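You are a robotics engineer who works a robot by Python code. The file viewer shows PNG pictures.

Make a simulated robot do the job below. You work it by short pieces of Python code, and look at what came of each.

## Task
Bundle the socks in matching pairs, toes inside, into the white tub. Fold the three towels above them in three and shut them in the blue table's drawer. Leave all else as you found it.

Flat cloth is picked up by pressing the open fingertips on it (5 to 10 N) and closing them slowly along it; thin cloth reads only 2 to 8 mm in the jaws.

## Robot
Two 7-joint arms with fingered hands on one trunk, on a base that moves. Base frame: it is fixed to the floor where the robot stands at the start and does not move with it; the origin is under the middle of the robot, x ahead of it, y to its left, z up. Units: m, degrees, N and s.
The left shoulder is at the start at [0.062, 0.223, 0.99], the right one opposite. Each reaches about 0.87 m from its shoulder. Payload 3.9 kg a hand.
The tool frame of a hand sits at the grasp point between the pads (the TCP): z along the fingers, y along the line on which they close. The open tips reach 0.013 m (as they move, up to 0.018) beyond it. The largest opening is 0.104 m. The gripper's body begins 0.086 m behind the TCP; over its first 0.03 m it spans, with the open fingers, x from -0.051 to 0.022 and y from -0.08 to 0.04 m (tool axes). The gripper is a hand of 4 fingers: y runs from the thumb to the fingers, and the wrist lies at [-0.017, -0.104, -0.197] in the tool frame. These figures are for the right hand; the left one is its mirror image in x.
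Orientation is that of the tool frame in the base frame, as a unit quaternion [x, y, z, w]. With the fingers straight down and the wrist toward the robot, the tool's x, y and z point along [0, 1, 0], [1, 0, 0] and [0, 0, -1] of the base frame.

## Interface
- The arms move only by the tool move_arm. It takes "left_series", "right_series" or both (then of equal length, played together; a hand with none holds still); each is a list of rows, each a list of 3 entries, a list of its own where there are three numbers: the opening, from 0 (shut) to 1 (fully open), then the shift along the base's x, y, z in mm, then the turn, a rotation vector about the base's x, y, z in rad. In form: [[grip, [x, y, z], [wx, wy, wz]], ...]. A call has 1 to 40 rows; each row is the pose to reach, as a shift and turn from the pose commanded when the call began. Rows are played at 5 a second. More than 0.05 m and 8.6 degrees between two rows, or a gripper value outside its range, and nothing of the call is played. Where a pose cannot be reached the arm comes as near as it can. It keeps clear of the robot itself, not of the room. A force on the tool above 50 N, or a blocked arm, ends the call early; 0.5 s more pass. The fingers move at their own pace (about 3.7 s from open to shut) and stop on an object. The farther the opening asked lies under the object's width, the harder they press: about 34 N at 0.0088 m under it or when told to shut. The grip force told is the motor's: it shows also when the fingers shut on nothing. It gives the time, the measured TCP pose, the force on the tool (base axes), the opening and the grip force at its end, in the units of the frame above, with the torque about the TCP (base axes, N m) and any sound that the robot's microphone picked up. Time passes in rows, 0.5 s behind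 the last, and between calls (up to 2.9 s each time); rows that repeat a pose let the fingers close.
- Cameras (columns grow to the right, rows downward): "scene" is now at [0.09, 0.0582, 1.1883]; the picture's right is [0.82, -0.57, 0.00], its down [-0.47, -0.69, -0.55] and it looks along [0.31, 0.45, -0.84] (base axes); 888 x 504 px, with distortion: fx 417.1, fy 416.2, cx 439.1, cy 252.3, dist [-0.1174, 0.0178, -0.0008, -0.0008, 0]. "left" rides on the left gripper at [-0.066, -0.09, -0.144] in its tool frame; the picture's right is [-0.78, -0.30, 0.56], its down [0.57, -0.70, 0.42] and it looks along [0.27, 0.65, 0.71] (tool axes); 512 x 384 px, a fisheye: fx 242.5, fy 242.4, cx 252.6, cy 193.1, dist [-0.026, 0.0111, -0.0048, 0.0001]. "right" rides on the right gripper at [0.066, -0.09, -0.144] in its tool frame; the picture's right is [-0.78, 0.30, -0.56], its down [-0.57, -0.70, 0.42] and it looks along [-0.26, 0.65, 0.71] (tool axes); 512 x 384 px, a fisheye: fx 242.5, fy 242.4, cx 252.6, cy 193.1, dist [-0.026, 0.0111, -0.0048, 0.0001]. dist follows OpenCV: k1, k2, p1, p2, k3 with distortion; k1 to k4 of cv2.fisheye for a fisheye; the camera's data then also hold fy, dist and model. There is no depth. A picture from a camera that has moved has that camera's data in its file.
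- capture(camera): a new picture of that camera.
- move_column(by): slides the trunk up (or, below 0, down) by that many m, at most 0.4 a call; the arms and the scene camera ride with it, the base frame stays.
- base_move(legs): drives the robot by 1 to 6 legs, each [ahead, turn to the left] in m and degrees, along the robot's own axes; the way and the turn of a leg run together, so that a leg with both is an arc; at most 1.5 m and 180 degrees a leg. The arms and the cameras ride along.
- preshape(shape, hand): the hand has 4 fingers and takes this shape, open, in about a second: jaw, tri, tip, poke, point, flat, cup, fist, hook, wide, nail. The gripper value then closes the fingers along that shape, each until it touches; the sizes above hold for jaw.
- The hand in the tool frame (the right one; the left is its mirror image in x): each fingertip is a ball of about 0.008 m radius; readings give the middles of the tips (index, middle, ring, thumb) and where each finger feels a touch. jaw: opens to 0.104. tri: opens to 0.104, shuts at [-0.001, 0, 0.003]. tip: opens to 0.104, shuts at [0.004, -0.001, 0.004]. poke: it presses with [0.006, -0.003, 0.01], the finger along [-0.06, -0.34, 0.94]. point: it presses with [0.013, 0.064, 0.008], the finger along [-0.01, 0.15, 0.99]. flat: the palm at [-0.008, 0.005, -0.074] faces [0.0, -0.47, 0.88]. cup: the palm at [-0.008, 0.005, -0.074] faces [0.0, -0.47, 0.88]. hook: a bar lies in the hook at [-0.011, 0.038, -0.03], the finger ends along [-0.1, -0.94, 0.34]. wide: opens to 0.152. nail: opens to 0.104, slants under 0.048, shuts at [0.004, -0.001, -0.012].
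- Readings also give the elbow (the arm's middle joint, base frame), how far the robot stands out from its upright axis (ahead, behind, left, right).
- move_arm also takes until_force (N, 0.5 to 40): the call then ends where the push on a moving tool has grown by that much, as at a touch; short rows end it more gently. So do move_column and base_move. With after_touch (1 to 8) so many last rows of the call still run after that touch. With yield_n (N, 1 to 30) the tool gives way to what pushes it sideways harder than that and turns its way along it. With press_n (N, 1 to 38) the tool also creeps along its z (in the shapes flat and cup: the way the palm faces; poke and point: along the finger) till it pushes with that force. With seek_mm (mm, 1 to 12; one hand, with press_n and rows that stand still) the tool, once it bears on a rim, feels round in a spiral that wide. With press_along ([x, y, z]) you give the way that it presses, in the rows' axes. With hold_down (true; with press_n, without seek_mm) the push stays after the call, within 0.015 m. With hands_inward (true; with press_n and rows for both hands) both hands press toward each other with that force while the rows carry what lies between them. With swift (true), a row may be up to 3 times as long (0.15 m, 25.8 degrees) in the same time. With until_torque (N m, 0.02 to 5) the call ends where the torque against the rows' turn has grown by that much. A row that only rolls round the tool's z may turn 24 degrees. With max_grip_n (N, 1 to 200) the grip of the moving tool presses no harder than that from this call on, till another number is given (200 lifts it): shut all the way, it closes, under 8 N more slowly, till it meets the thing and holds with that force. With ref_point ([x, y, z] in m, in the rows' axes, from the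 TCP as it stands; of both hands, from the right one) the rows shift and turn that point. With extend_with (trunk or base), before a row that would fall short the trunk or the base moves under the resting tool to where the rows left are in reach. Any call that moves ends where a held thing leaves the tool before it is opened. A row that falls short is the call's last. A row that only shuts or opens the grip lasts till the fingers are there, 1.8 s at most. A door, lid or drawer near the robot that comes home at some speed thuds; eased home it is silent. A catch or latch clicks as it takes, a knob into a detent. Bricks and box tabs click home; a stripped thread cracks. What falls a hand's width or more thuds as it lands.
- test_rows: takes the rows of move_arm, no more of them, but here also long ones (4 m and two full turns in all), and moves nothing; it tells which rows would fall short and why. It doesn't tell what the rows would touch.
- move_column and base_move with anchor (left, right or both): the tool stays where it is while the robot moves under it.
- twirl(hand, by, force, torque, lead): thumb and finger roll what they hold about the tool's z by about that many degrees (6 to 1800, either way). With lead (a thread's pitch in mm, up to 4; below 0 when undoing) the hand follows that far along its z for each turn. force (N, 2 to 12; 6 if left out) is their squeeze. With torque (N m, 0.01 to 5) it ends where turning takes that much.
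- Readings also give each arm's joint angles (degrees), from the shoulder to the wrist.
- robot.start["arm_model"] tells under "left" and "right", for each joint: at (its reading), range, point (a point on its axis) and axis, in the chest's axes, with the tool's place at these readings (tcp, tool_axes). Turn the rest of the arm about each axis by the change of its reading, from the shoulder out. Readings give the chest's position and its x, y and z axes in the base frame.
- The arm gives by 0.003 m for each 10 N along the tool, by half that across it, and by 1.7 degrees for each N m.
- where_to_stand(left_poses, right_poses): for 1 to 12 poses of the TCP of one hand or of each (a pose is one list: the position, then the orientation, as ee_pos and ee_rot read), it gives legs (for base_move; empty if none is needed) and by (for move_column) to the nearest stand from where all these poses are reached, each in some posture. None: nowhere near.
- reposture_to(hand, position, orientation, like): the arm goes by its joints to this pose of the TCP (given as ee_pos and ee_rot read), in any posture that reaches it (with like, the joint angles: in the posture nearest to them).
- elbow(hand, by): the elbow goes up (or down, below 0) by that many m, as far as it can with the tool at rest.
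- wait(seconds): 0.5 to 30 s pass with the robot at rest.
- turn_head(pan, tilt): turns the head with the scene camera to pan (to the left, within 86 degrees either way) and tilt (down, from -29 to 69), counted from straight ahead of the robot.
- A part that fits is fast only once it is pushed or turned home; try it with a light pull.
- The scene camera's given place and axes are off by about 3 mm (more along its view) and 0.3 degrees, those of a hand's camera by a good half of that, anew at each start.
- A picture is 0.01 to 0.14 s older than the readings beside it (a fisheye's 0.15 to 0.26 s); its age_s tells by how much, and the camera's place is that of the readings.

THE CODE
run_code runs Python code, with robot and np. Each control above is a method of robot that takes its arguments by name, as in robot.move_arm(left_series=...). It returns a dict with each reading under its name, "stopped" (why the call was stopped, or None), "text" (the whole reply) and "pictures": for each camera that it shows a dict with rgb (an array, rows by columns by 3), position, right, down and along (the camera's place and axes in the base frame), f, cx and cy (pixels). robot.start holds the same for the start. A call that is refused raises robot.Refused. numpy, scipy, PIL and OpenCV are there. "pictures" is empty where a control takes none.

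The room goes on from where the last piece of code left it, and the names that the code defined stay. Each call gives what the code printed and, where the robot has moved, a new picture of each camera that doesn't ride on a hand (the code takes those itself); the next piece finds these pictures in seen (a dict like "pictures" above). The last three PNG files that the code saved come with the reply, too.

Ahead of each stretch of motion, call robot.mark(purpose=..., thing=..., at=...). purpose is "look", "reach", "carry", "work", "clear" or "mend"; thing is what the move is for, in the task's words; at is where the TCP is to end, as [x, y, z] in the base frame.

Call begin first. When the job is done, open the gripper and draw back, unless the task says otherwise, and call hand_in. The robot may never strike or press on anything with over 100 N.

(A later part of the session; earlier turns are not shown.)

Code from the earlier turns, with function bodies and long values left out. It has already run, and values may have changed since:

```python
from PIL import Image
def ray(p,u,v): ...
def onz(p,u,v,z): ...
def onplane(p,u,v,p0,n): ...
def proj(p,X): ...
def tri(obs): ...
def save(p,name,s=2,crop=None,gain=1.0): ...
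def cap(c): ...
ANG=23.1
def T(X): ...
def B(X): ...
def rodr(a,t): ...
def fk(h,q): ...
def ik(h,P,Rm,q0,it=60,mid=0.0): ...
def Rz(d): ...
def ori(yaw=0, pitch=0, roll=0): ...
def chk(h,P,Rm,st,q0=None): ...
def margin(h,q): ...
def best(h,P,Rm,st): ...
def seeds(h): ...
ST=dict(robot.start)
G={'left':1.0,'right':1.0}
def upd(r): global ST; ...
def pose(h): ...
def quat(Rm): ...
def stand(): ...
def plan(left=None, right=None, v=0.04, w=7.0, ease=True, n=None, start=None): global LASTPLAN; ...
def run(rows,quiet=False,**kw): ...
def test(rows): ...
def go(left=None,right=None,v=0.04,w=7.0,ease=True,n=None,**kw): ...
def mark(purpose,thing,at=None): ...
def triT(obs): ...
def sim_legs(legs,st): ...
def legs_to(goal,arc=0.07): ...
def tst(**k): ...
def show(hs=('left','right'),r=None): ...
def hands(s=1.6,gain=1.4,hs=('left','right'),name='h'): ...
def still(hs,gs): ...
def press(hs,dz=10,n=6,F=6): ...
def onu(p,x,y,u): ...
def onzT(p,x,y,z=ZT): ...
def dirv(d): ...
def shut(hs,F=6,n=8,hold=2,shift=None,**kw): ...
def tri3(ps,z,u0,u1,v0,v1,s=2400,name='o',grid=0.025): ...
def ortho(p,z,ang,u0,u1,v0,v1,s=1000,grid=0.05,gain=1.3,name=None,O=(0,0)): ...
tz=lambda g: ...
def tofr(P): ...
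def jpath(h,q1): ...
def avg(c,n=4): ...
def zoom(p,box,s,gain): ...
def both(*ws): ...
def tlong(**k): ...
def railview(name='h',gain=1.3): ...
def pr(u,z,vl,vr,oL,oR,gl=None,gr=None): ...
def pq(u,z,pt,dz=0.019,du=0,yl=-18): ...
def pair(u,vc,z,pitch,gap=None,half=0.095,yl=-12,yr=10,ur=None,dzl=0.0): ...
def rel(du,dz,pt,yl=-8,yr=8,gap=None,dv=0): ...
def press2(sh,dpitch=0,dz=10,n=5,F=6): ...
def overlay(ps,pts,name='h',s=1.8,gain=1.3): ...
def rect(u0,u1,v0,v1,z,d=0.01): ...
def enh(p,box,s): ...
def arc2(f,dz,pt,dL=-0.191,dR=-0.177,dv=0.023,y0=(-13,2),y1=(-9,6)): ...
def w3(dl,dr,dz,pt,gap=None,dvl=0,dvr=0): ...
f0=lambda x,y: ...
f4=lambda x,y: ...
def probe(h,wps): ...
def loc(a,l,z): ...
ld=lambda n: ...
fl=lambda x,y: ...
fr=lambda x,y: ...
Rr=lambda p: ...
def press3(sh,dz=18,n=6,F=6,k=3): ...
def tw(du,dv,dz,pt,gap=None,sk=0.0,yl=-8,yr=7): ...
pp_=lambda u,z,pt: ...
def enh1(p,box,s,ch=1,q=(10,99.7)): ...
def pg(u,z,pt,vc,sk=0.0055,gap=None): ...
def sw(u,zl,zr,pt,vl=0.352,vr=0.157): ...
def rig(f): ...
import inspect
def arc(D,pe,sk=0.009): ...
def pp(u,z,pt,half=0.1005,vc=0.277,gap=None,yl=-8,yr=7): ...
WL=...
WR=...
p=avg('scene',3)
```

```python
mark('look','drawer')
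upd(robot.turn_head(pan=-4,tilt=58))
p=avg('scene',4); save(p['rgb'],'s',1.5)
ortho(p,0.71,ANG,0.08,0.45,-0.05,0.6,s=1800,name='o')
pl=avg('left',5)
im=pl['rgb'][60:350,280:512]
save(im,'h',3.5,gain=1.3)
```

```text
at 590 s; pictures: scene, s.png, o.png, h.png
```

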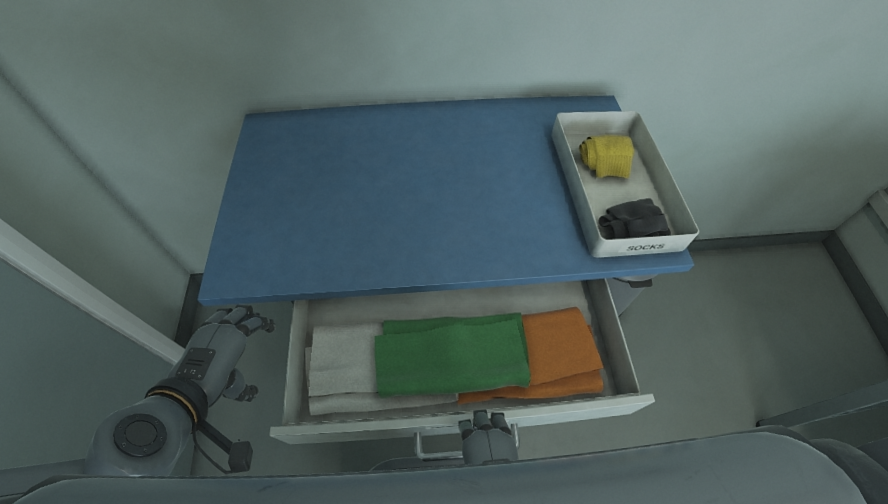

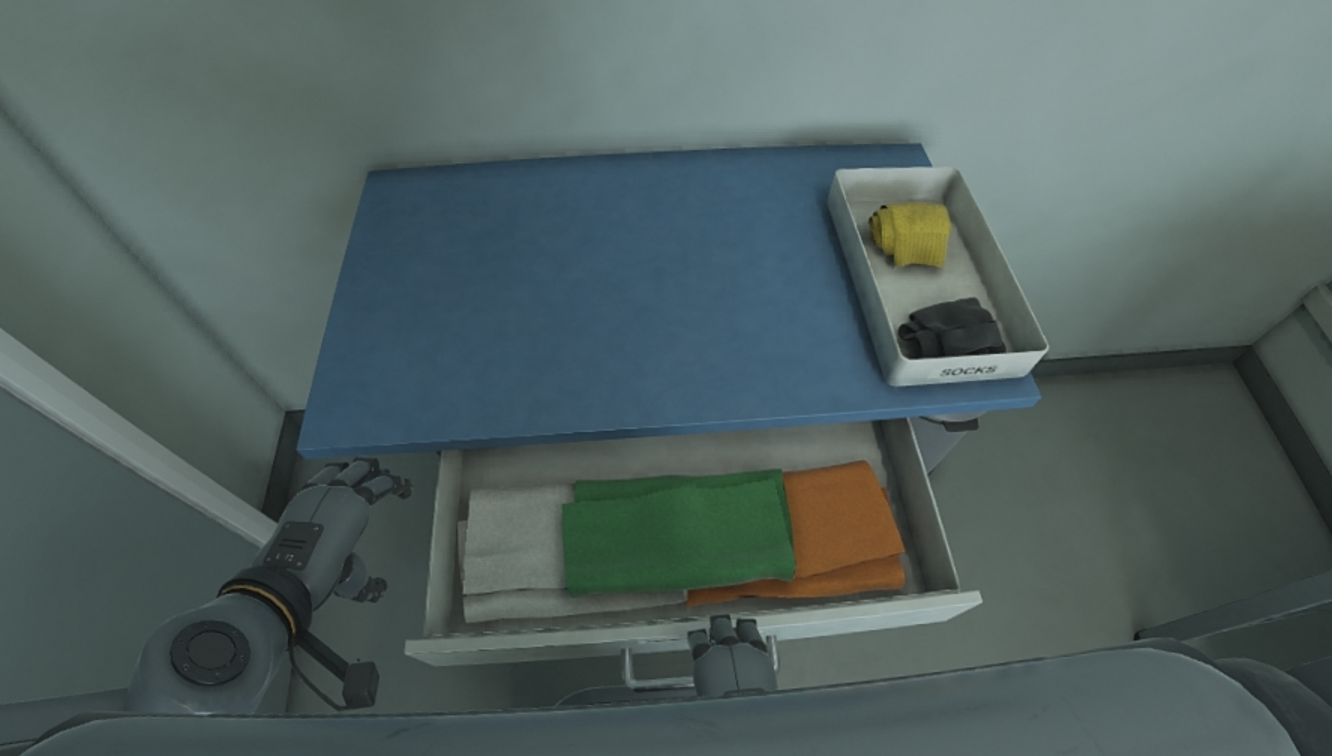

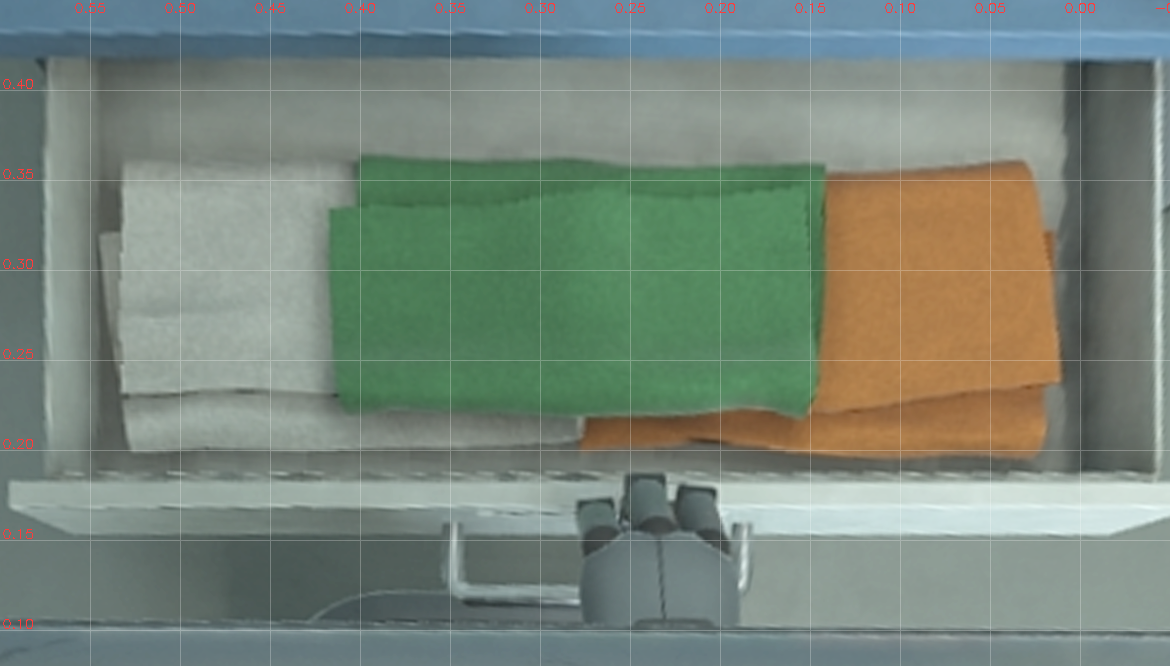

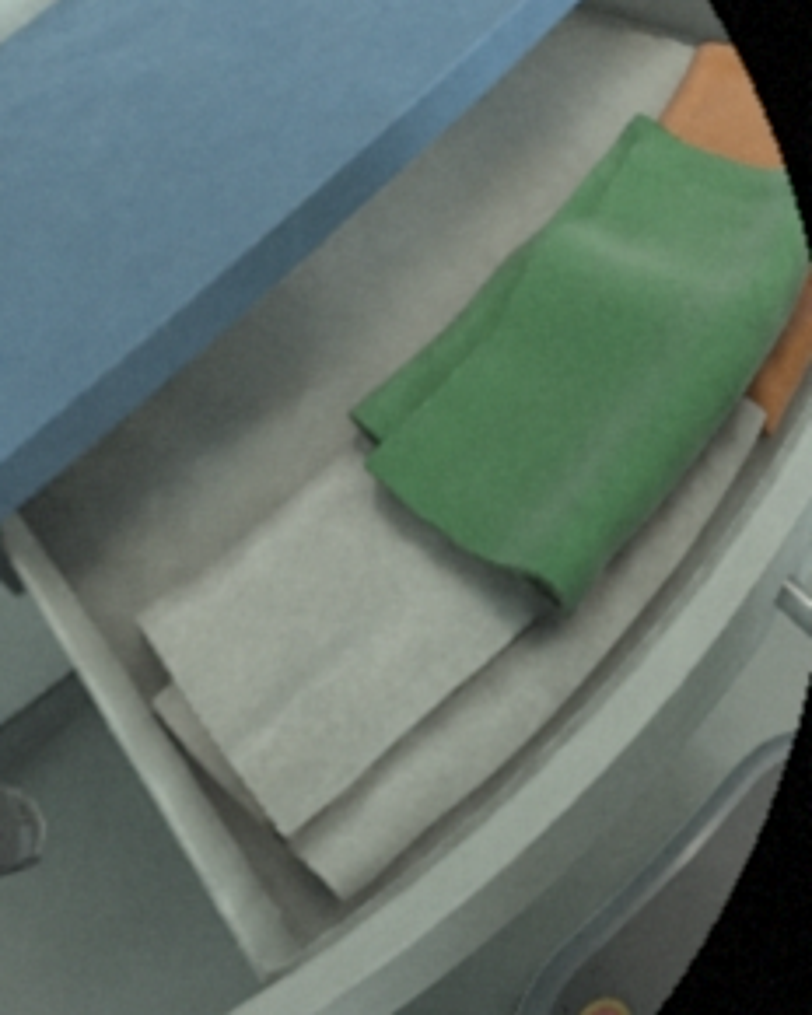

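```python
WR=[((0.110,0.271,0.738),ori(0,22),0.027/0.152),((0.121,0.271,0.701),ori(0,27),0.027/0.152)]
tst(right=WR)
mark('reach','drawer handle',(0.121,0.271,0.701))
go(right=WR,v=0.02,until_force=8)
hands(1.8,1.3)
```

```text
5 ['every row is in reach']
t 595.1 stopped: None stand [-0.064, 0.326, -0.6, 1.238]
right [0.1205 0.2712 0.701 ] ypr [-0.2 27.4 -0.3] F [-1.8  0.1  0.4] gap 0.0281 gf 0.1 q [-6, 36, -97, 93, -75, -84, 123] el [-0.03 -0.04  0.99]
   tips [[0.0091, 0.0222, 0.0048], [-0.0104, 0.0214, 0.0034], [-0.0312, 0.0214, 0.0008], [-0.0002, -0.0227, 0.0016]]
  | right_touch: [-, [-0.0112, 0.0428, -0.0022], -, -]
at 595 s; pictures: scene, h.png
```

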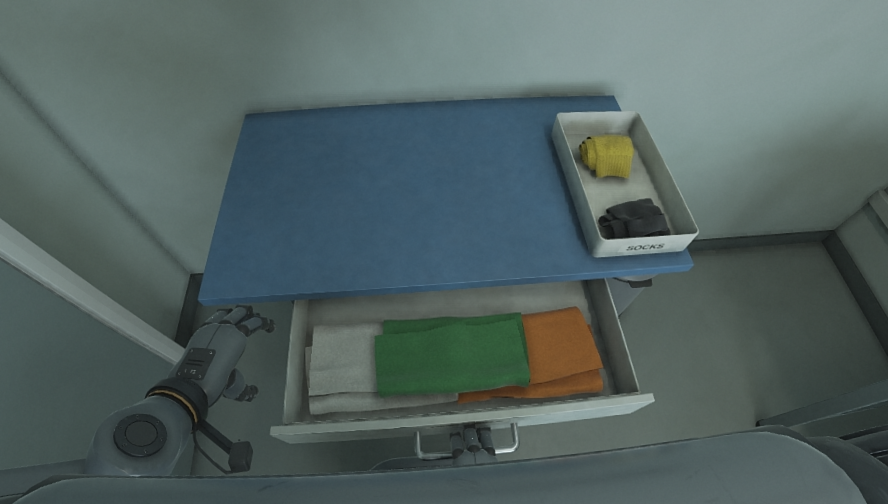

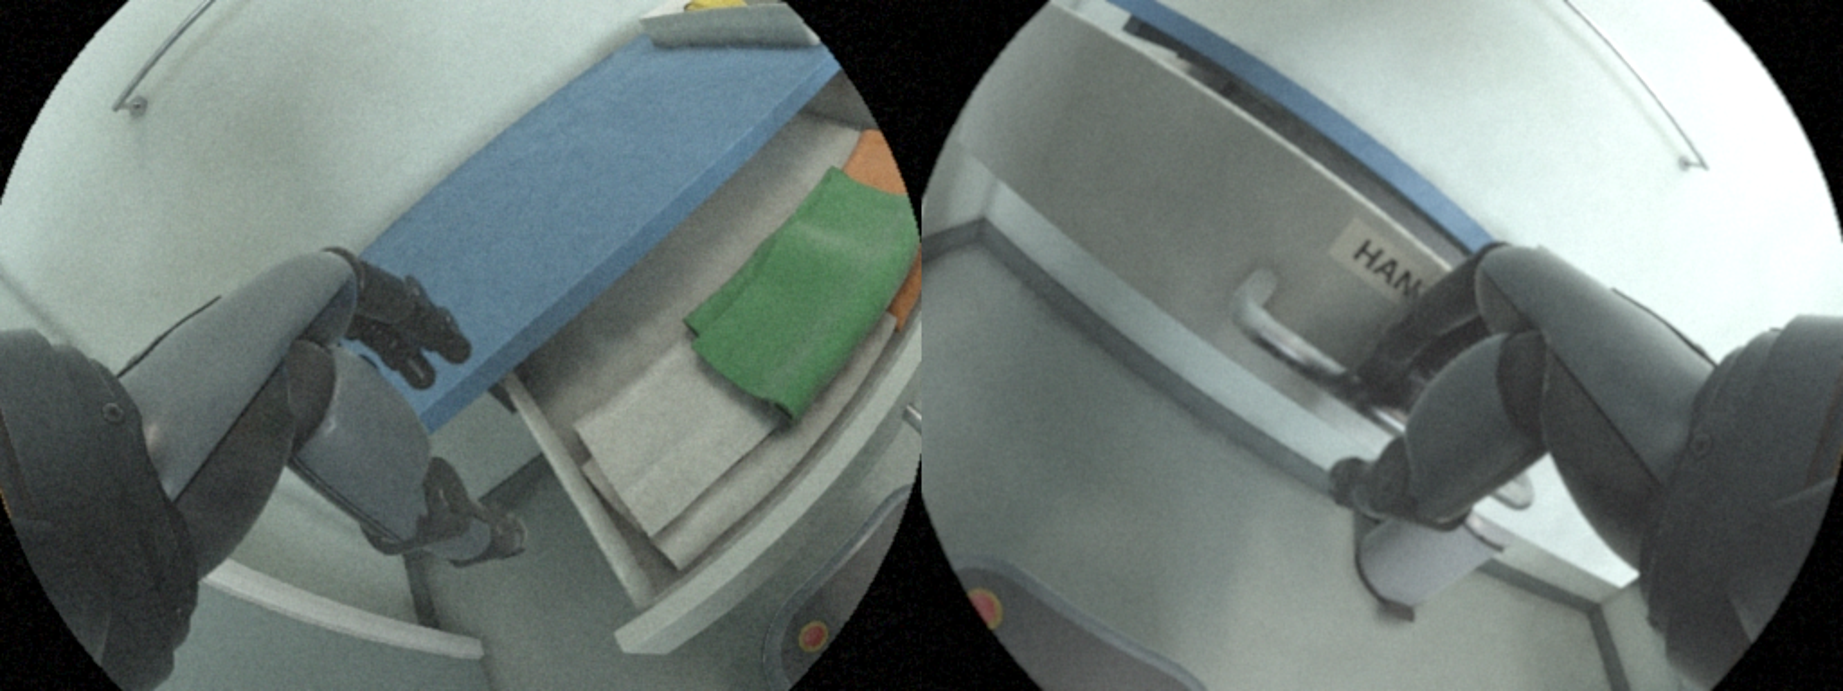

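```python
mark('work','drawer',(0.351,0.271,0.701))
run({'right_series':[[G['right']*0.5,[0,0,0],[0,0,0]],[0,[0,0,0],[0,0,0]],[0,[0,0,0],[0,0,0]]]},max_grip_n=25)
P0=pose('right')[0]
tst(right=[((0.352,0.271,0.701),ori(0,27),0)])
```

```text
t 597.2 stopped: None stand [-0.064, 0.326, -0.6, 1.238]
right [0.1223 0.2715 0.7003] ypr [-0.3 27.  -0.1] F [3.1 1.  0. ] gap 0.0 gf 24.9 q [-6, 37, -97, 93, -74, -84, 123] el [-0.03 -0.04  0.99]
   tips [[0.007, 0.0052, 0.0029], [-0.0103, 0.001, 0.0028], [-0.0304, 0.0038, -0.0013], [-0.0004, -0.0039, 0.0002]]
  | left_mean force: [0.02, -0.23, -0.2]
  | right_mean force: [0.62, 0.39, 0.3]
  | right_touch: [[0.0078, 0.0068, -0.0114], -, [-0.0303, 0.0059, -0.0086], [0.0009, -0.0023, -0.0045]]
8 ['every row is in reach']
at 597 s; pictures: scene
```

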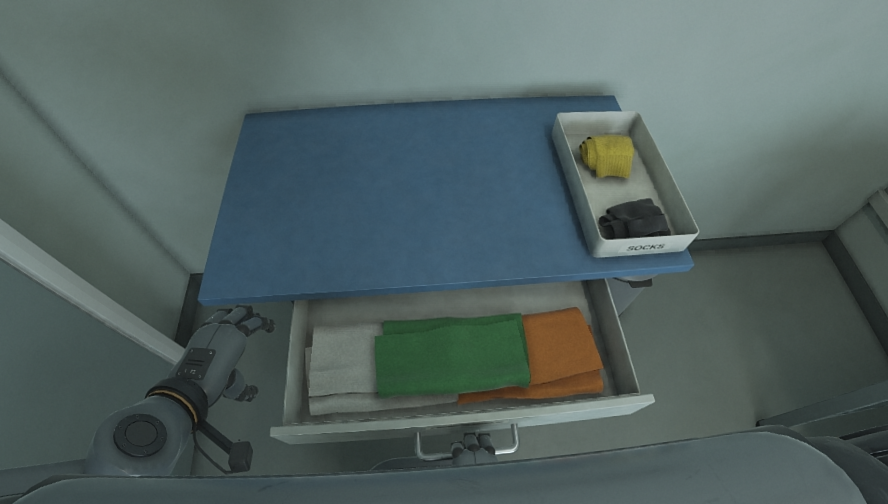

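```python
r=go(right=[((0.333,0.271,0.7005),ori(0,27),0)],v=0.02)
F=T(ST['right_contact_force'])
if ST['stopped'] is None and np.linalg.norm(F)<15:
    go(right=[((0.362,0.271,0.7005),ori(0,27),0)],v=0.004,ease=False,until_force=7)
hands(1.8,1.3)
```

```text
t 600.6 stopped: None stand [-0.064, 0.326, -0.6, 1.238]
right [0.3308 0.2701 0.6987] ypr [-0.2 26.9  0.1] F [-2.8  0.9 -2.9] gap 0.0 gf 24.6 q [10, 34, -83, 89, -57, -66, 117] el [ 0.06 -0.04  0.99]
   tips [[0.0068, 0.0036, 0.0037], [-0.0112, 0.0016, 0.0017], [-0.0304, 0.0027, -0.0018], [-0.0004, -0.0039, 0.0002]]
  | right_touch: [[0.0083, 0.0067, -0.0132], -, [-0.0302, 0.0056, -0.011], [0.0001, -0.0023, -0.0047]]
t 602.8 stopped: stopped in row 8 (right hand): the force on the tool changed by as much as was asked; the commanded pose now lies on the row's line, as far along as the tool got stand [-0.064, 0.326, -0.6, 1.239]
right [0.3549 0.2705 0.6977] ypr [-0.1 26.9  0. ] F [-2.  -0.2  0.1] gap 0.0 gf 25.0 q [13, 34, -82, 87, -55, -64, 117] el [ 0.07 -0.03  0.99]
   tips [[0.0068, 0.0036, 0.0037], [-0.0107, 0.0003, 0.002], [-0.0304, 0.0027, -0.0018], [-0.0004, -0.0039, 0.0002]]
  | right_touch: [[0.0077, 0.0066, -0.0141], -, [-0.0302, 0.0051, -0.0112], [0.0009, -0.0043, -0.0178]]
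  | heard: thud
  | stopped in row 8 (right hand): the force on the tool changed by as much as was asked; the commanded pose now lies on the row's line, as far along as the tool got
at 603 s; pictures: scene, h.png
```

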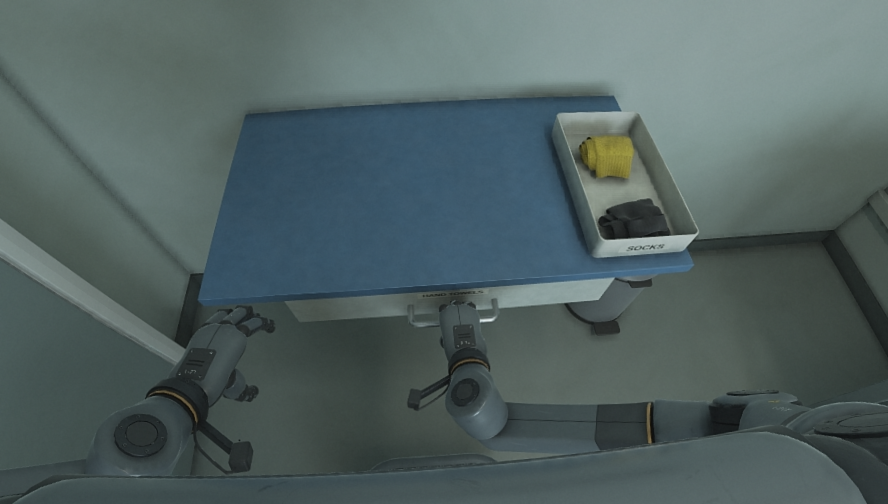

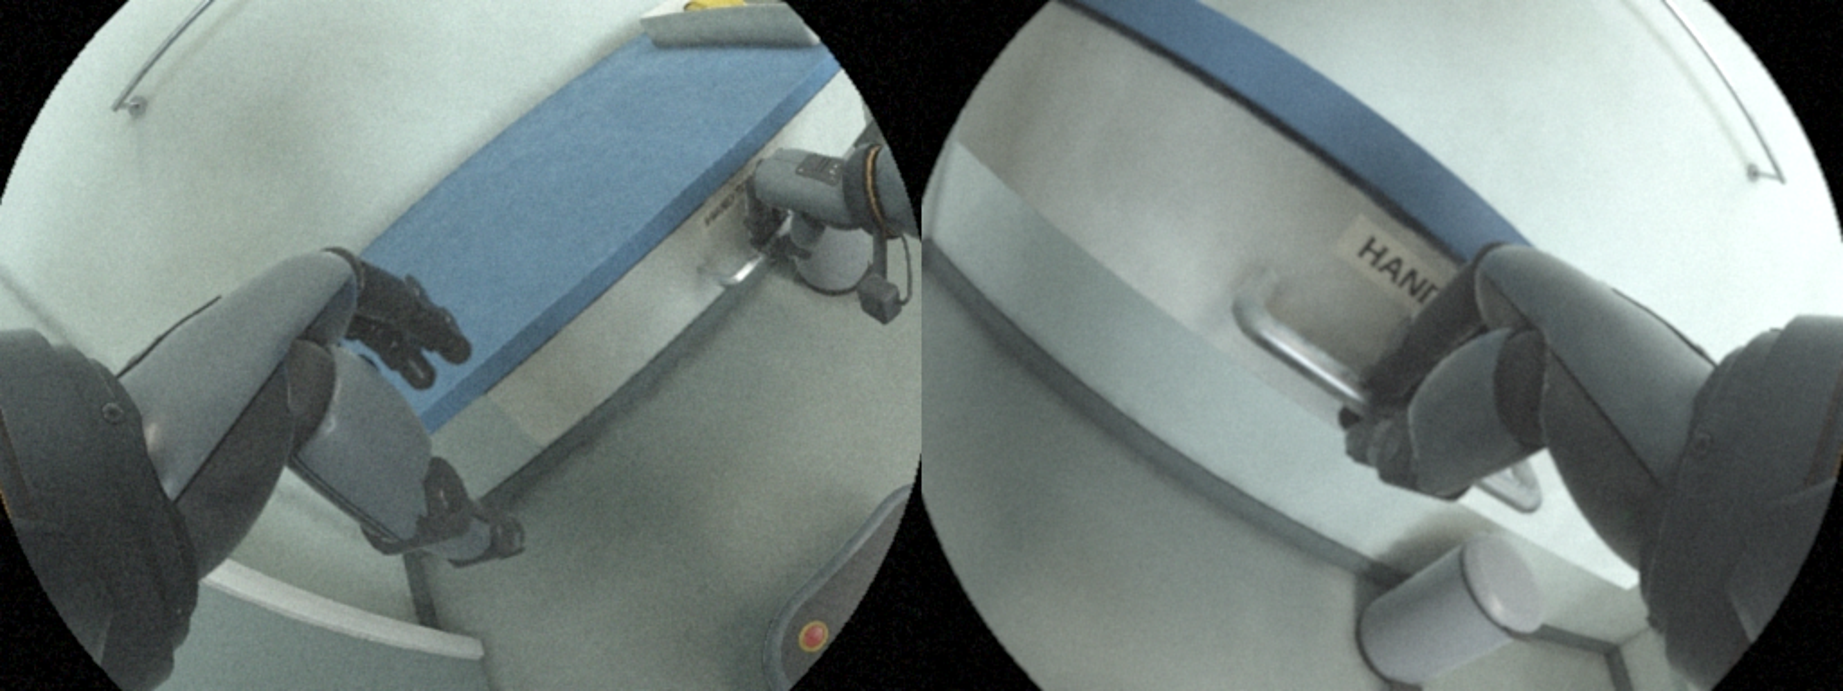

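```python
mark('clear','drawer',(0.24,0.14,0.85))
go(right=[((0.3505,0.2705,0.699),ori(0,27),0.026/0.152)],n=4,ease=False)
WR=[((0.331,0.27,0.736),ori(0,27),0.026/0.152),((0.285,0.245,0.78),ori(2,24),0.05/0.152),((0.24,0.14,0.85),ori(7,18),0.09/0.152)]
tst(right=WR)
hands(1.8,1.3,hs=('right',))
```

```text
t 604.0 stopped: None stand [-0.064, 0.326, -0.6, 1.239]
right [0.3506 0.2703 0.7001] ypr [-0.1 26.8 -0. ] F [ 0.3 -0.1  0. ] gap 0.0221 gf 0.1 q [12, 34, -82, 88, -55, -65, 116] el [ 0.07 -0.03  0.99]
   tips [[0.0094, 0.0224, 0.0027], [-0.0109, 0.0173, 0.0042], [-0.0307, 0.0194, -0.0004], [0.0, -0.0195, 0.0028]]
8 ['every row is in reach']
at 604 s; pictures: scene, h.png
```

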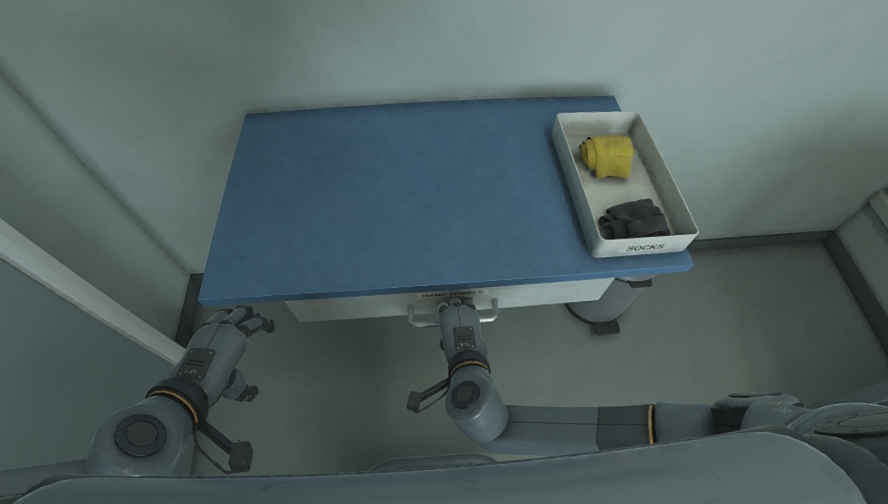

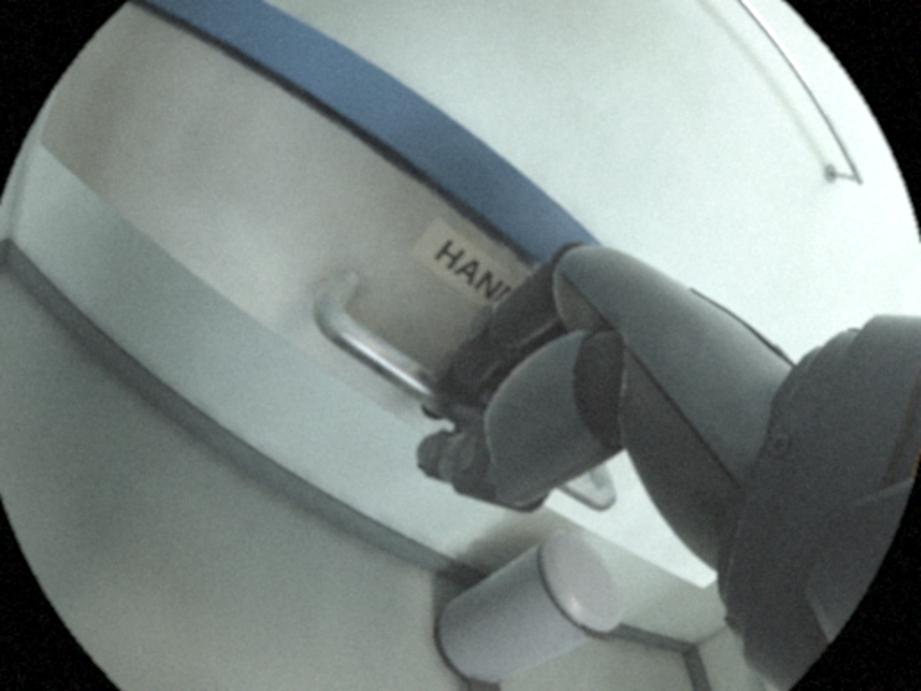

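```python
before=avg('scene',3)
WR=[((0.334,0.27,0.736),ori(0,27),0.026/0.152),((0.285,0.245,0.78),ori(2,24),0.05/0.152),((0.23,0.12,0.85),ori(7,18),0.10/0.152)]
go(right=WR,v=0.025)
p=avg('scene',4); save(p['rgb'],'s',1.5)
a=ortho(before,0.711,ANG,0.25,0.5,-0.1,0.65,s=1500); b=ortho(p,0.711,ANG,0.25,0.5,-0.1,0.65,s=1500)
Image.fromarray(np.vstack([a,b])).save('o.png')
save(p['rgb'][95:275,530:720],'t',5,gain=1.5)
```

```text
t 607.1 stopped: None stand [-0.064, 0.326, -0.6, 1.238]
right [0.2304 0.1203 0.8505] ypr [ 7.4 17.9 -0.1] F [0.2 0.  0.2] gap 0.0941 gf 0.1 q [0, 90, -81, 138, -58, -57, 120] el [ 0.   -0.19  1.21]
   tips [[0.0123, 0.0555, 0.0043], [-0.0119, 0.0565, 0.0041], [-0.0348, 0.058, 0.0009], [-0.0006, -0.0579, 0.0008]]
at 607 s; pictures: scene, s.png, o.png, t.png
```

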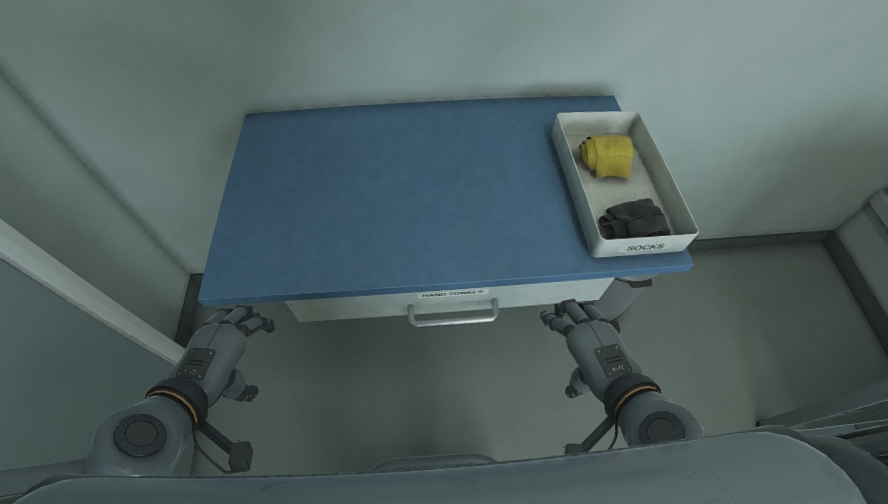

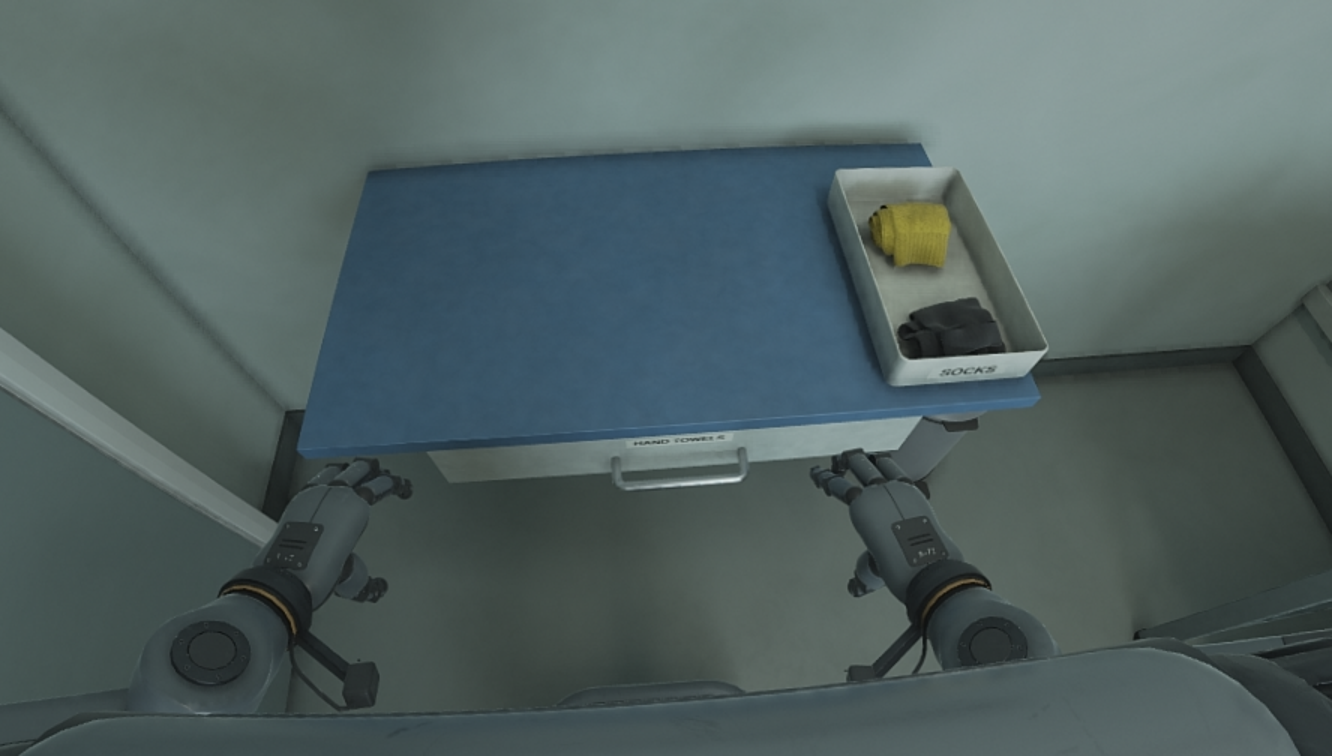

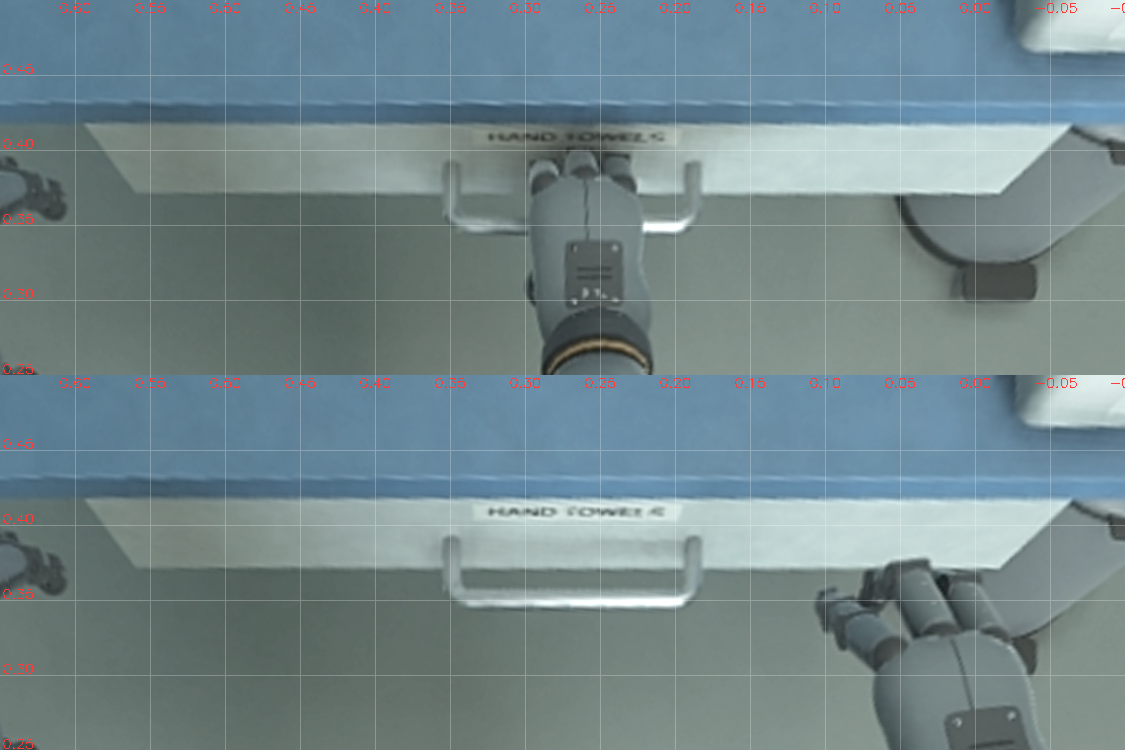

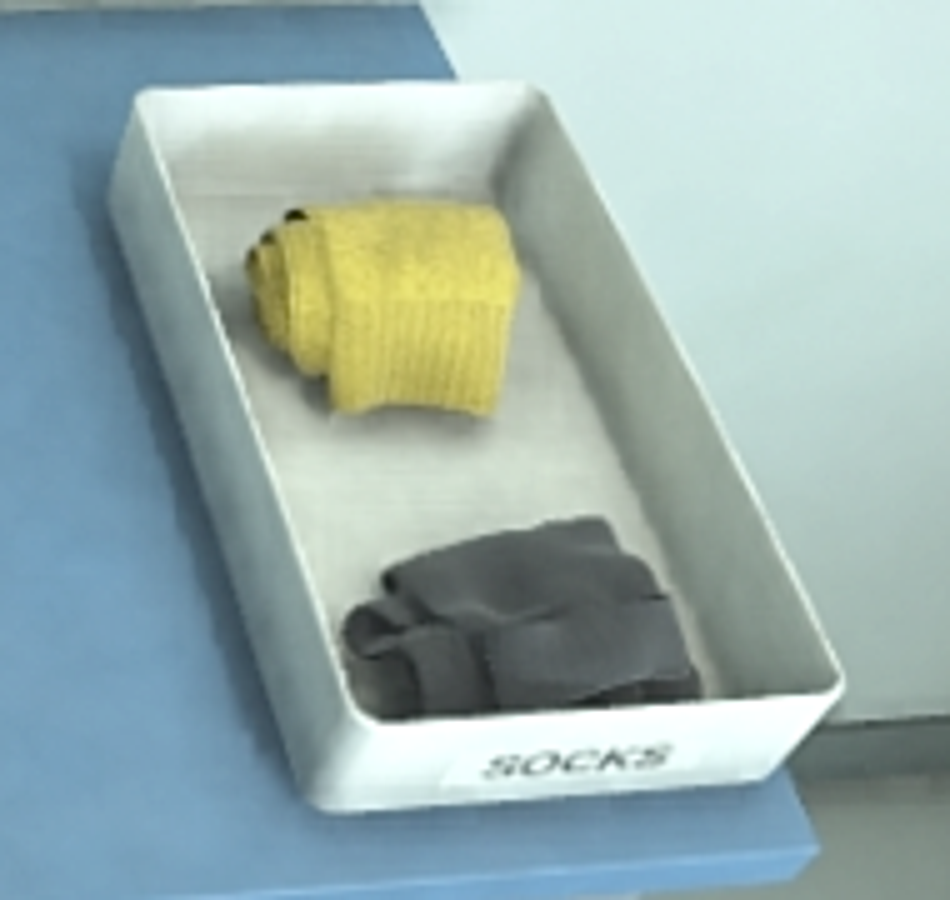

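Request:
hand_in()

```text
Handed in.
```

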